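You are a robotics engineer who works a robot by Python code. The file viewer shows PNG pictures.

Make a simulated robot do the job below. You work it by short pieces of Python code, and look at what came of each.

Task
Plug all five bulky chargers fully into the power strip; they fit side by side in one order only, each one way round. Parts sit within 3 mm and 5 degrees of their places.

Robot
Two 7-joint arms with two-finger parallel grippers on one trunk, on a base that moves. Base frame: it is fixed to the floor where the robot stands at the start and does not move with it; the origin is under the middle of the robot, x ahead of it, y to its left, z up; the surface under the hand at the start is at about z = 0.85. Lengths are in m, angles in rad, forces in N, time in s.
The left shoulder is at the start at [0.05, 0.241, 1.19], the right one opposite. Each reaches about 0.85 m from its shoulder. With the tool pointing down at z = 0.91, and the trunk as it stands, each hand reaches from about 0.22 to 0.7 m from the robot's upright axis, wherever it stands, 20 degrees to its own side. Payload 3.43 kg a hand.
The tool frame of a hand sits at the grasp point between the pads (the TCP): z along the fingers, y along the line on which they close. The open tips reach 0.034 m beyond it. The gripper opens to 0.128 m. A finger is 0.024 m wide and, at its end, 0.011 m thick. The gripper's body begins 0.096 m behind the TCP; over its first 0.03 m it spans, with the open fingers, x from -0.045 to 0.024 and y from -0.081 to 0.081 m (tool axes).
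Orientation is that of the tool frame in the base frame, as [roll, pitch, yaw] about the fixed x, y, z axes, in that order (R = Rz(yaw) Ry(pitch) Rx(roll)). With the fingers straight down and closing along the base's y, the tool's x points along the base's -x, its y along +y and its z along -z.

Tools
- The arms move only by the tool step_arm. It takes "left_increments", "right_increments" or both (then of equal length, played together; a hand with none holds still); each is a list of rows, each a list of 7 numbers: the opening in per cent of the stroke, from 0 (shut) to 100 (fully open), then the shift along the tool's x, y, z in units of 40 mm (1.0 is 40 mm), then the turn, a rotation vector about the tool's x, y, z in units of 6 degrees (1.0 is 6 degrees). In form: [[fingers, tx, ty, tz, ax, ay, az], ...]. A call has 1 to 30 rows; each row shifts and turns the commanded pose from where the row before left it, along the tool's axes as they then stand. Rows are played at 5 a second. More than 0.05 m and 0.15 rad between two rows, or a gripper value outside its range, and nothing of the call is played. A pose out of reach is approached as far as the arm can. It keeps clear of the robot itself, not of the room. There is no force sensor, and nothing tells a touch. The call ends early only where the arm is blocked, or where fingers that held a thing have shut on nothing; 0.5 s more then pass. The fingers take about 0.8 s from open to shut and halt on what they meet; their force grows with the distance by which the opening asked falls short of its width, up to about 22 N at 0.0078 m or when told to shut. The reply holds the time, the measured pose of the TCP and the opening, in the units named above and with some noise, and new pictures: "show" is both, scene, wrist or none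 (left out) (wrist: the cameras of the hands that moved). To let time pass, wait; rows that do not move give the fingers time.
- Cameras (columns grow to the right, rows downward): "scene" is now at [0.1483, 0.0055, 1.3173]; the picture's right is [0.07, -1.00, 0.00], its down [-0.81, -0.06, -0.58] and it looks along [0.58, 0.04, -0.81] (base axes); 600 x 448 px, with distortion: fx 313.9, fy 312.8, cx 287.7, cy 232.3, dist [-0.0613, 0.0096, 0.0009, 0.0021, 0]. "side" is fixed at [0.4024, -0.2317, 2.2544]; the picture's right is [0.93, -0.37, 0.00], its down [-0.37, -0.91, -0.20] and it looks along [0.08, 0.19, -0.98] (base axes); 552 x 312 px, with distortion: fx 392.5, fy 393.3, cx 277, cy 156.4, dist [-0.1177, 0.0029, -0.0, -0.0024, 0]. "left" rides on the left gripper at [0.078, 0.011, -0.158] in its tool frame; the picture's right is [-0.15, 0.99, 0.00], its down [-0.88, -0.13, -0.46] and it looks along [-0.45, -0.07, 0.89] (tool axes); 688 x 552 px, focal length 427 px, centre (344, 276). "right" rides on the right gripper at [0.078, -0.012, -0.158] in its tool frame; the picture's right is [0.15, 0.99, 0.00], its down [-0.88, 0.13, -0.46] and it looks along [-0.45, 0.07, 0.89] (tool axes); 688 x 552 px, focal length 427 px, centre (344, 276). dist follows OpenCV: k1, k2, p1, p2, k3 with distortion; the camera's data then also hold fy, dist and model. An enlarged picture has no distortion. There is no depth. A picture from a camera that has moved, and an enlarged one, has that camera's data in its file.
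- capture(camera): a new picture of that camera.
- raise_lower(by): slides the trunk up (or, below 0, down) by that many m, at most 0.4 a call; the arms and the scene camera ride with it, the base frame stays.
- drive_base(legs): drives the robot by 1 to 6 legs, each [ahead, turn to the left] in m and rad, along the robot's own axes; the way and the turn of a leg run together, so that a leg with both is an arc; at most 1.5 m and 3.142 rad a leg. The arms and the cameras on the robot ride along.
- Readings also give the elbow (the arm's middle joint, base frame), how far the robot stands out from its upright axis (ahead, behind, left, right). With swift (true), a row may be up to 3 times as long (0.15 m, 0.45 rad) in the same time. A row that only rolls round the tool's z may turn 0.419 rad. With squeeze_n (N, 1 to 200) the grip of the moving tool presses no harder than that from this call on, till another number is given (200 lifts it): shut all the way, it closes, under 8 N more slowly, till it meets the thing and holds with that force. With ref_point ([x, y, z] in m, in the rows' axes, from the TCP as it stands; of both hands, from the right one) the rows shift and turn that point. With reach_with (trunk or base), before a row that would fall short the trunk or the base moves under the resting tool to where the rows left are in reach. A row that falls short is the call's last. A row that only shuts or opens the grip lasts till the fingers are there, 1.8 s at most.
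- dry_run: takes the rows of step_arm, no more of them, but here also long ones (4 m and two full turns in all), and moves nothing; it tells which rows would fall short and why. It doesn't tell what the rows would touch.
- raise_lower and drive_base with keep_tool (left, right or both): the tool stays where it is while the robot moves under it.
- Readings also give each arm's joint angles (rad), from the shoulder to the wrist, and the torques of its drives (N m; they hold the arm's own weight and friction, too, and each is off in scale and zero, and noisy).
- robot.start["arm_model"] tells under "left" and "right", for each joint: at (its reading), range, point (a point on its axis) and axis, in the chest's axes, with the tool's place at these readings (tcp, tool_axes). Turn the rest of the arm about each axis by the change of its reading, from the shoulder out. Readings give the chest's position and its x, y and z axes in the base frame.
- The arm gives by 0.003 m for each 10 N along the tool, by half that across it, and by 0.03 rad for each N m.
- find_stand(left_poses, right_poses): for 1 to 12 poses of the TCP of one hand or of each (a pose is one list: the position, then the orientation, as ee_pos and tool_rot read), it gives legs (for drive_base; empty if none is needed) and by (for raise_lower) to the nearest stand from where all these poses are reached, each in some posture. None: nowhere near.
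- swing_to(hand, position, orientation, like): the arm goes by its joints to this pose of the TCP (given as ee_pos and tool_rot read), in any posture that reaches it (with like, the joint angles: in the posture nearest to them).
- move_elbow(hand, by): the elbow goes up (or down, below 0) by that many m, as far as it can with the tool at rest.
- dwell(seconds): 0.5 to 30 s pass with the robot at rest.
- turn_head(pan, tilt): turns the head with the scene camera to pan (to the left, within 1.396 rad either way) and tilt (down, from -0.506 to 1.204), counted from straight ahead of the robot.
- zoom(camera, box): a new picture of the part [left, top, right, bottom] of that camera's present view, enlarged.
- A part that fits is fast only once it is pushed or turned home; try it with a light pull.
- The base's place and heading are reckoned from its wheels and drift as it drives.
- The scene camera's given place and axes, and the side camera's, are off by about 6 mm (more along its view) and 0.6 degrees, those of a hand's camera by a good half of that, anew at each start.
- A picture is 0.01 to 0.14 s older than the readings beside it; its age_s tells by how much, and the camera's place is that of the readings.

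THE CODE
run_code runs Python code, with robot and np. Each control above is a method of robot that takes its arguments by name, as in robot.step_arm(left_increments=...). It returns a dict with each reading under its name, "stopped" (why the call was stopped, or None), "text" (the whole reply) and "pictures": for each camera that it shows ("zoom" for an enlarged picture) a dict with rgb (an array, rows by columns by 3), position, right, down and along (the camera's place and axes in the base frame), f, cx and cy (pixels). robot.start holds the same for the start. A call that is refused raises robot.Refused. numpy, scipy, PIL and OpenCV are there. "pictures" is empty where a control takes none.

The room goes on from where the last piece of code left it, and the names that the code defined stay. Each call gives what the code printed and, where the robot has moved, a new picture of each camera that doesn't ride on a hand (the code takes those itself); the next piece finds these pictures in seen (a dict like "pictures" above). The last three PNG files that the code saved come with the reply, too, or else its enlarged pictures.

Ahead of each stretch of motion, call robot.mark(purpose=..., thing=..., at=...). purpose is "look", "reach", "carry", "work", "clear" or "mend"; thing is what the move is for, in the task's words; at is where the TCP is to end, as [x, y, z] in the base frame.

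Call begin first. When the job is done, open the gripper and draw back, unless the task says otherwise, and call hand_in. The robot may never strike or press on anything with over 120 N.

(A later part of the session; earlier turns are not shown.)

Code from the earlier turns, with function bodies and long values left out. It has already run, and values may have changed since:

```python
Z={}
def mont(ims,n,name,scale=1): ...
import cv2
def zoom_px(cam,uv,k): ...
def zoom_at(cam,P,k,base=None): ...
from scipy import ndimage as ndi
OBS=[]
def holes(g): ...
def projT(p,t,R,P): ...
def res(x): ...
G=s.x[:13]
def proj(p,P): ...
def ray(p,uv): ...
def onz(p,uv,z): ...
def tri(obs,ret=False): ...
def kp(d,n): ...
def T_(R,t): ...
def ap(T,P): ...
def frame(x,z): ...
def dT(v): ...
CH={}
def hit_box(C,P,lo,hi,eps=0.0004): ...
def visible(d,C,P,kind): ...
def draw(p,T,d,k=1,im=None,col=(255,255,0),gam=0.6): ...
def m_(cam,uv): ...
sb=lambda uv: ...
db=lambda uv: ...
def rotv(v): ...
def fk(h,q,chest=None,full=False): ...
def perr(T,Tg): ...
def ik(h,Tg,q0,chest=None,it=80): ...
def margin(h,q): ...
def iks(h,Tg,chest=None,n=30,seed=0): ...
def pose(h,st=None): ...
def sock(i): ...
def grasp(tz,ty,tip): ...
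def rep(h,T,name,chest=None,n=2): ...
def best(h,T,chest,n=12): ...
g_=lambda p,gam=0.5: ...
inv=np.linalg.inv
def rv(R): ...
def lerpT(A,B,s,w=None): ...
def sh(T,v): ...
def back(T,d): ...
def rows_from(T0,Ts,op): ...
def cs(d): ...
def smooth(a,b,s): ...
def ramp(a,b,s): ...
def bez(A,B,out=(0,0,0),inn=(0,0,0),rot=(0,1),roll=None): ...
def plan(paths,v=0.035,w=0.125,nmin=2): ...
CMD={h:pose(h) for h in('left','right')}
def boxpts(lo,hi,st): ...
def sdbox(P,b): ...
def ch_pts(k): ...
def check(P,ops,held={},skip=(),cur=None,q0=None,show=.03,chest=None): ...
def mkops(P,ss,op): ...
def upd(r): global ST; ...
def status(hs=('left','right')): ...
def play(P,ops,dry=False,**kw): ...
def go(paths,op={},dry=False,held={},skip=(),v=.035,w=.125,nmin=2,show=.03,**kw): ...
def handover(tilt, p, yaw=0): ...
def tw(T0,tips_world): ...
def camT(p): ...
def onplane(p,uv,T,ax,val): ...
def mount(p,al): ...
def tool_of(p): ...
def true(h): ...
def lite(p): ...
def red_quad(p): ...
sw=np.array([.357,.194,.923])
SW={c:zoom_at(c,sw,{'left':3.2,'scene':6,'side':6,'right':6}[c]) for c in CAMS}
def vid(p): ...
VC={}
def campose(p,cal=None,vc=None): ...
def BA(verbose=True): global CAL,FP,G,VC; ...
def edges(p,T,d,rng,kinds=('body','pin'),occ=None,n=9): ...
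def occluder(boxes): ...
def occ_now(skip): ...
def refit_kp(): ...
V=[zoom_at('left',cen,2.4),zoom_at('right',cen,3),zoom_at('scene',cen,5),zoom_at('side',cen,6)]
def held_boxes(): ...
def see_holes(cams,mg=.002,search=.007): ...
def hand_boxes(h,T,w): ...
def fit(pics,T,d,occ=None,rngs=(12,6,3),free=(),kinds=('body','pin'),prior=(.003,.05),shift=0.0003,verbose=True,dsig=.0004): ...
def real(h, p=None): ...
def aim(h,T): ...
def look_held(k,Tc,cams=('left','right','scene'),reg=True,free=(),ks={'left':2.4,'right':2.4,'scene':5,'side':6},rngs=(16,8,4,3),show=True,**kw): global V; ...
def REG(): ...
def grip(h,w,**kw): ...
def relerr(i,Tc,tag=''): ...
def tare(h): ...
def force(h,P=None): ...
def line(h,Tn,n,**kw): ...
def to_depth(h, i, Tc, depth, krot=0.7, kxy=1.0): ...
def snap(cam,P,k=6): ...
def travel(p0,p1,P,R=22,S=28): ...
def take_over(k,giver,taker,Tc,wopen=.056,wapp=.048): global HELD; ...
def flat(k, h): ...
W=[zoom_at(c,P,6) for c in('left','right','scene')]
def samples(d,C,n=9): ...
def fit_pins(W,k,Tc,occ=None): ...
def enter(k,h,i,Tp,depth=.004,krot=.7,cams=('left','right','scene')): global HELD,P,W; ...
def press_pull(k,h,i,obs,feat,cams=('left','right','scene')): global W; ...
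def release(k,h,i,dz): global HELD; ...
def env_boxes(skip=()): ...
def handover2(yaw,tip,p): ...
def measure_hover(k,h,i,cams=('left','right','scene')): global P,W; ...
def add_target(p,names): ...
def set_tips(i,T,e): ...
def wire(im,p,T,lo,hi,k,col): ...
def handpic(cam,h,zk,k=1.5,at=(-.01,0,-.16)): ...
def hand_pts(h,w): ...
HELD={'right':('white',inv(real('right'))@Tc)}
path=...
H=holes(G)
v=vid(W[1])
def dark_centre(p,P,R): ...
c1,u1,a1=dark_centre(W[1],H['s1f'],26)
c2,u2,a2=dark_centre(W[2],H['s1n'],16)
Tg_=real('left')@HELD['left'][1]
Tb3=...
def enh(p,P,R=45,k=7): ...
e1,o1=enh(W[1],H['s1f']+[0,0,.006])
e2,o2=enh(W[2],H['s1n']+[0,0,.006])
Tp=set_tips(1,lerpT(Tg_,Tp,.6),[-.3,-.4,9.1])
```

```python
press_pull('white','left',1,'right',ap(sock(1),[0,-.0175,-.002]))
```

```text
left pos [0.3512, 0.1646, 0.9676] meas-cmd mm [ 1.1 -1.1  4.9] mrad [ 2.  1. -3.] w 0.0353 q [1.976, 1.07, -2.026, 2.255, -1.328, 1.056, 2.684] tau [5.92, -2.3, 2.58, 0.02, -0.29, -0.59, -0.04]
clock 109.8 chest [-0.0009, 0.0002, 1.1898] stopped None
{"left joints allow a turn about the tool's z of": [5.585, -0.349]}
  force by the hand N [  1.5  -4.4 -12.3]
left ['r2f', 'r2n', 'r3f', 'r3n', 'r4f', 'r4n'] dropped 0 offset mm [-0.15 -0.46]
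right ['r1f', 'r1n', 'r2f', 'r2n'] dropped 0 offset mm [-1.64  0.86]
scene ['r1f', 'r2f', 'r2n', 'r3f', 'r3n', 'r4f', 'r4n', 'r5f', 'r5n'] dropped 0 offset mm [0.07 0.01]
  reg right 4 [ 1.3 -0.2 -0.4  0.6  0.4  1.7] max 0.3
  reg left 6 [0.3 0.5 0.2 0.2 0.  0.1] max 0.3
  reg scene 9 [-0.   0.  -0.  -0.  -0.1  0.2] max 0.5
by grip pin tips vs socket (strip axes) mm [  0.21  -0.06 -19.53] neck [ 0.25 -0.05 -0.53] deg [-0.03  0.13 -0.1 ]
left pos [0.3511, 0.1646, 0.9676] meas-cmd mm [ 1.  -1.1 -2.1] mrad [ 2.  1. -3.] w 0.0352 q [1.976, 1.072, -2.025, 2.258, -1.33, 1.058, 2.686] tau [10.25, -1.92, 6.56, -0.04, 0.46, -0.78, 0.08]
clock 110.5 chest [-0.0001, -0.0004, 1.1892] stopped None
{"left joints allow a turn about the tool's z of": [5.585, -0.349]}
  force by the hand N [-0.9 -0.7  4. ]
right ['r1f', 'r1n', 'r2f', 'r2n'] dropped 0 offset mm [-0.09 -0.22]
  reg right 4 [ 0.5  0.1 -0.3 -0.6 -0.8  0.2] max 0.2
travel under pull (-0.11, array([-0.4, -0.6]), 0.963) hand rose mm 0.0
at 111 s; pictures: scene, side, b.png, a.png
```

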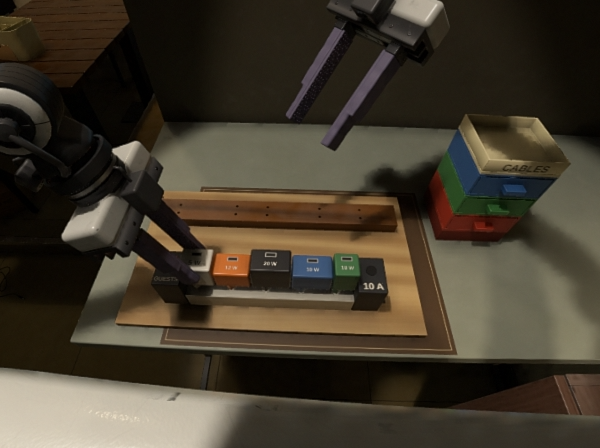

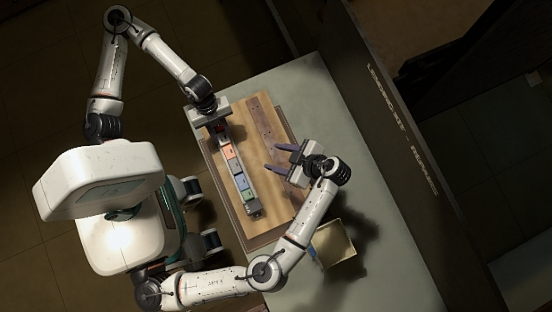

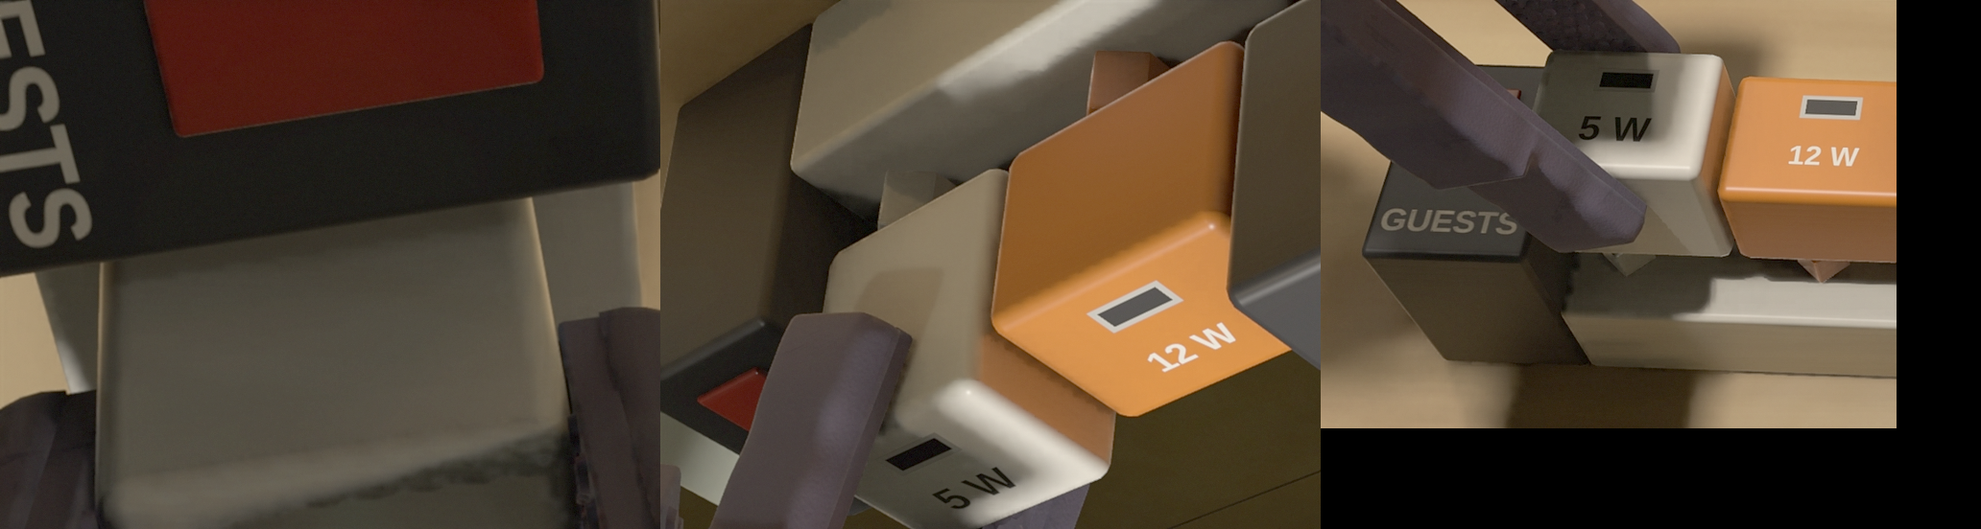

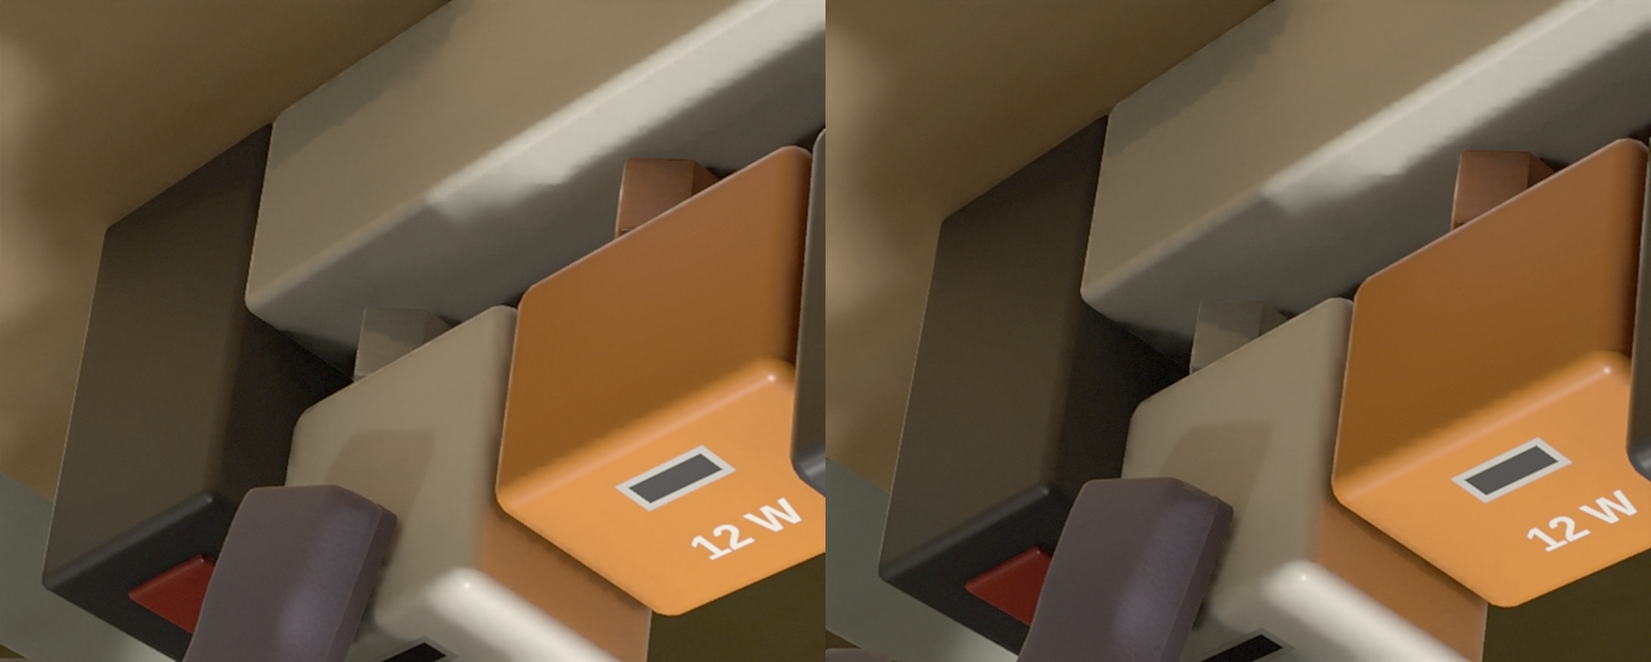

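```python
release('white','left',1,.0013)
Le=back(CMD['left'],.13)
path={'left':bez(CMD['left'],Le)}
t=robot.dry_run(left_increments=rows_from(CMD['left'],[Le],.056))['text']; print(t); assert t.startswith('every row')
robot.mark(purpose='clear',thing='white charger',at=Le[:3,3].tolist())
r=go(path,v=.03)
see_holes(['left','right','scene']); REG(); ims=[]
for i,k in enumerate(['white','orange','black','blue','green'],1):
    Tc,_=look_held(k,sock(i),cams=('left','right','scene','side'),reg=False,show=False,rngs=(7,4,3),prior=(.003,.03)); relerr(i,Tc,k); ims.append(draw(V[2],sock(i),CH[k]['d']))
mont(ims,3,'a.png')
mont([g_(zoom_at('scene',sock(3)[:3,3]+[0,0,.02],2.4),.7),g_(zoom_at('right',sock(3)[:3,3]+[0,0,.02],1.8),.6)],2,'b.png',1.4)
p=zoom_px('scene',(480,180),2.6); mont([g_(Z['scene_box'],.7),g_(p,.7),g_(SW['scene'],.7),g_(zoom_at('scene',sw,6),.7)],2,'c.png')
```

```text
left pos [0.3512, 0.1644, 0.9679] meas-cmd mm [ 1.1 -1.3 -0.5] mrad [ 2.  1. -4.] w 0.0562 q [1.976, 1.072, -2.025, 2.258, -1.33, 1.058, 2.686] tau [8.93, -1.54, 5.26, -0.61, 0.16, -0.26, -0.06]
clock 111.4 chest [-0.0003, -0.0006, 1.1895] stopped None
{"left joints allow a turn about the tool's z of": [5.585, -0.349]}
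  force by the hand N [-0.4  0.2 -0.1]
every row is in reach
left pos [0.3488, 0.2098, 1.0905] meas-cmd mm [ 0.8 -1.   0.2] mrad [ 2.  1. -3.] w 0.0562 q [2.234, 1.192, -1.876, 2.157, -1.007, 1.405, 2.555] tau [8.48, -4.39, 5.55, -2.46, 0.29, -0.12, -0.09]
clock 113.3 chest [0.0007, 0.0003, 1.1894] stopped None
{"left joints allow a turn about the tool's z of": [5.585, -0.524]}
left ['r2f', 'r2n', 'r3f', 'r3n', 'r4f'] dropped 0 offset mm [-1.05  1.94]
right ['r1f', 'r1n', 'r2f', 'r2n'] dropped 0 offset mm [ 0.02 -0.13]
scene ['r1f', 'r1n', 'r2f', 'r2n', 'r3f', 'r3n', 'r4f', 'r4n', 'r5f', 'r5n'] dropped 0 offset mm [0.1  0.03]
  reg right 4 [ 0.4  0.1 -0.4 -0.6 -0.9  0.1] max 0.2
  reg scene 10 [-0.  -0.   0.   0.  -0.1 -0. ] max 0.3
  reg left 5 [ 0.1 -0.7 -0.5  2.2  1.7 -1. ] max 0.2
  fit [('left', 38, 0.41, [-0.0, -0.1, 0.1]), ('right', 38, 0.38, [0.3, 0.1, -0.0]), ('scene', 39, 0.12, [-0.3, 0.0, -0.1]), ('side', 23, 0.11, [0.0, 0.0, 0.0])] dims [-13.44  31.35  35.91  45.4   12.    19.     3.  ]
white pin tips vs socket (strip axes) mm [  0.03   0.89 -18.52] neck [0.17 0.79 0.48] deg [0.3  0.41 0.01]
  fit [('left', 25, 0.32, [-0.1, -0.1, 0.2]), ('right', 34, 0.32, [0.4, 0.2, -0.1]), ('scene', 37, 0.4, [-0.1, 0.0, -0.0]), ('side', 18, 0.31, [-0.2, -0.2, -0.0])] dims [-19.82  30.79  35.49  35.89  12.    19.     3.  ]
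orange pin tips vs socket (strip axes) mm [  0.04   0.38 -19.08] neck [ 0.17  0.19 -0.09] deg [ 0.57  0.42 -0.02]
  fit [('left', 21, 0.09, [0.1, -0.1, 0.1]), ('right', 38, 0.25, [0.1, 0.1, 0.0]), ('scene', 36, 0.25, [-0.2, -0.1, -0.2]), ('side', 33, 0.29, [0.0, 0.2, 0.0])] dims [-19.74  36.24  36.34  51.48  12.    19.     3.  ]
black pin tips vs socket (strip axes) mm [  0.49   0.2  -19.06] neck [ 0.37  0.17 -0.06] deg [ 0.09 -0.38  0.07]
  fit [('left', 16, 0.16, [-0.0, -0.0, 0.1]), ('right', 36, 0.17, [0.1, -0.0, -0.0]), ('scene', 35, 0.13, [0.0, 0.1, -0.0]), ('side', 25, 0.19, [-0.1, -0.0, -0.0])] dims [-14.2  42.5  36.1  39.9  12.   19.    3. ]
blue pin tips vs socket (strip axes) mm [  0.16   0.44 -18.85] neck [-0.09  0.42  0.15] deg [ 0.06 -0.73  0.1 ]
  fit [('left', 20, 0.28, [-0.1, 0.0, -0.0]), ('right', 43, 0.56, [0.4, 0.1, -0.0]), ('scene', 39, 0.31, [-0.2, -0.2, 0.0]), ('side', 39, 0.13, [-0.1, 0.1, 0.0])] dims [-9.01 24.78 35.67 48.   11.99 19.    3.05]
green pin tips vs socket (strip axes) mm [ -0.18  -0.25 -19.3 ] neck [-0.24 -0.27 -0.3 ] deg [ 0.06 -0.17  0.66]
at 113 s; pictures: scene, side, a.png, b.png, c.png
```

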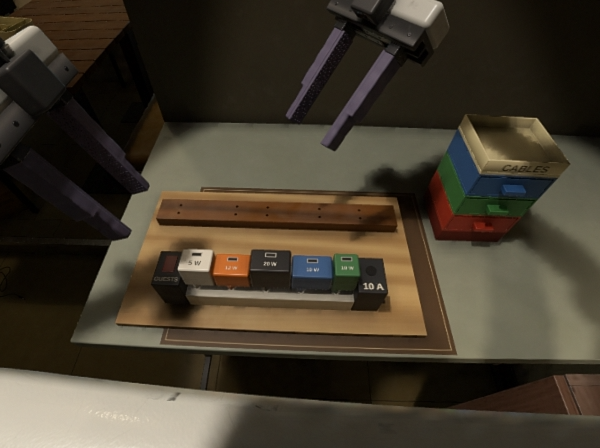

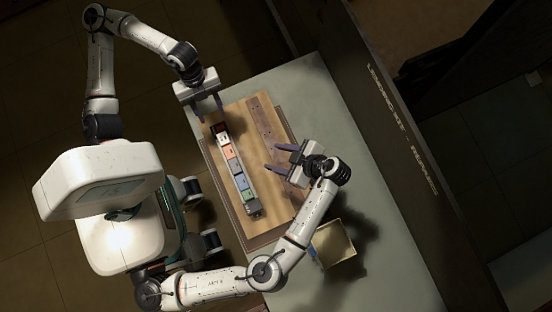

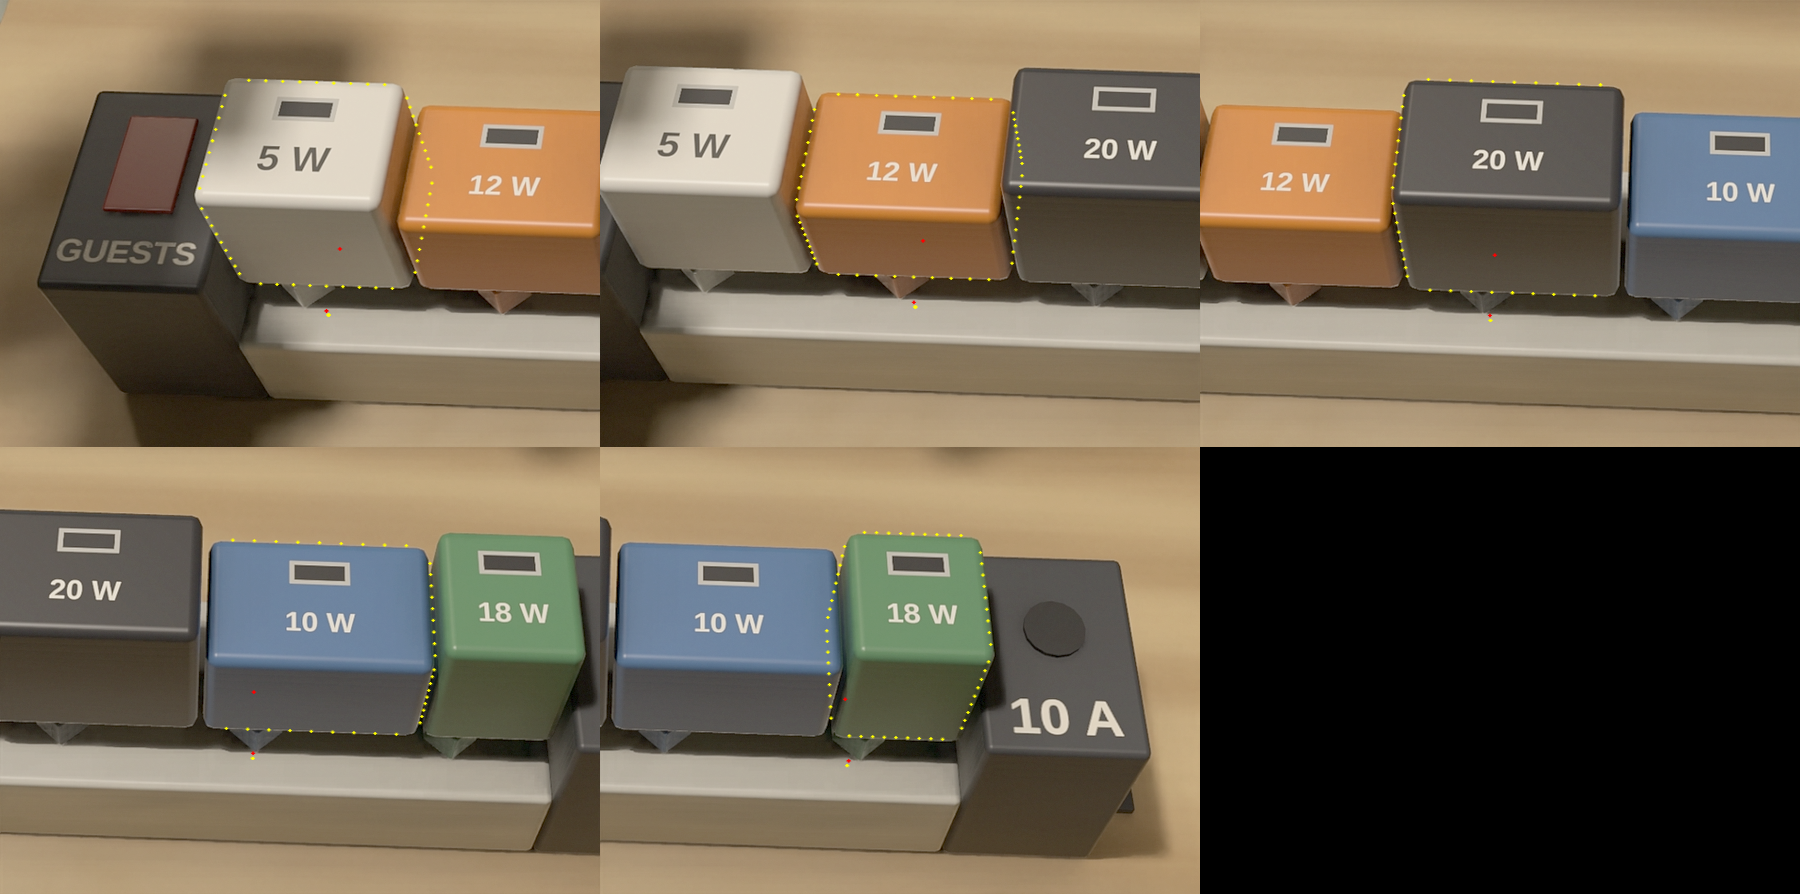

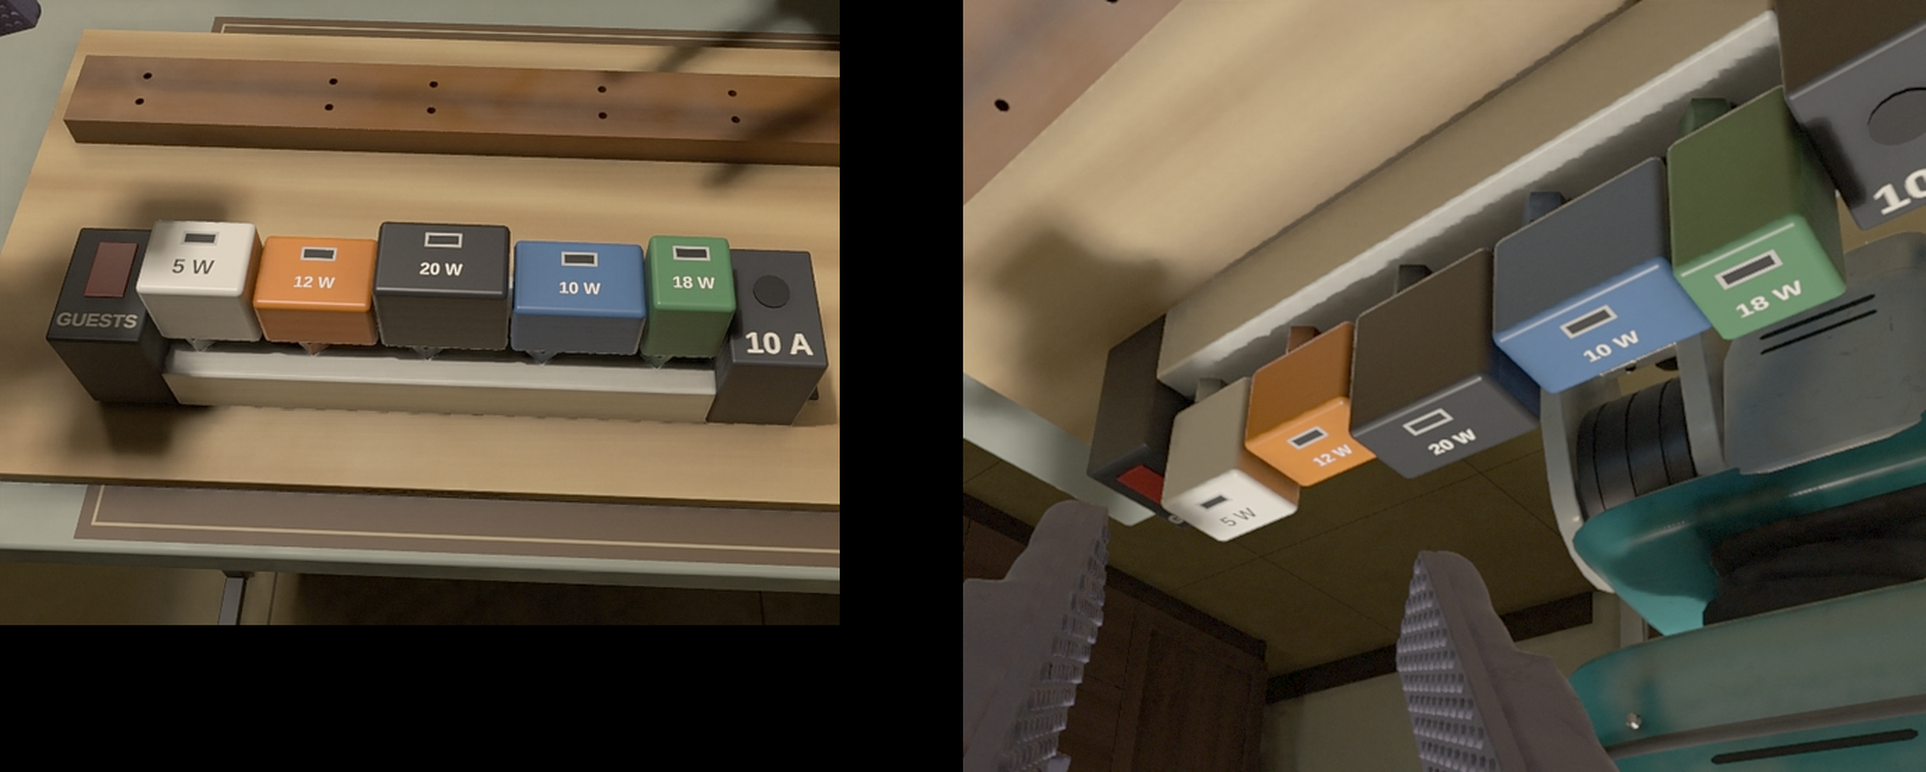

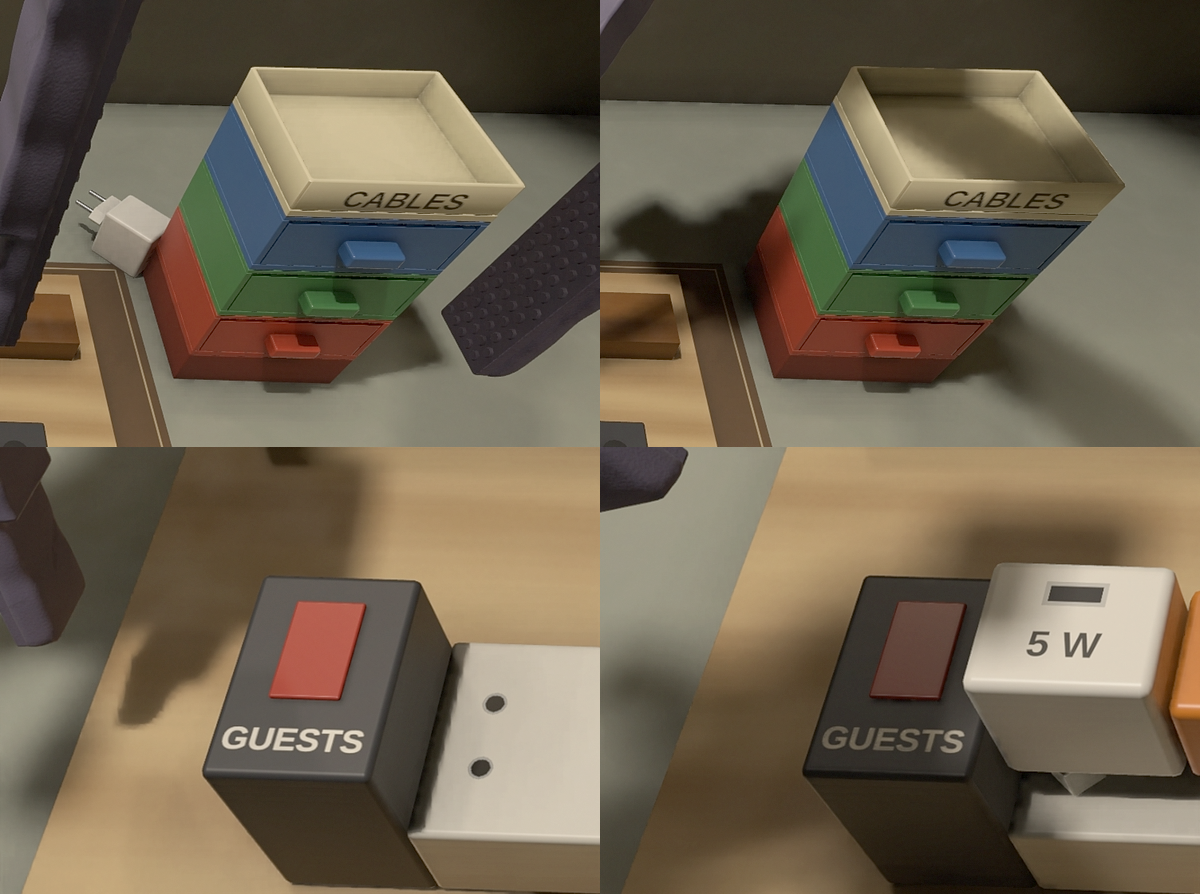

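Request:
hand_in()

```text
Handed in.
```

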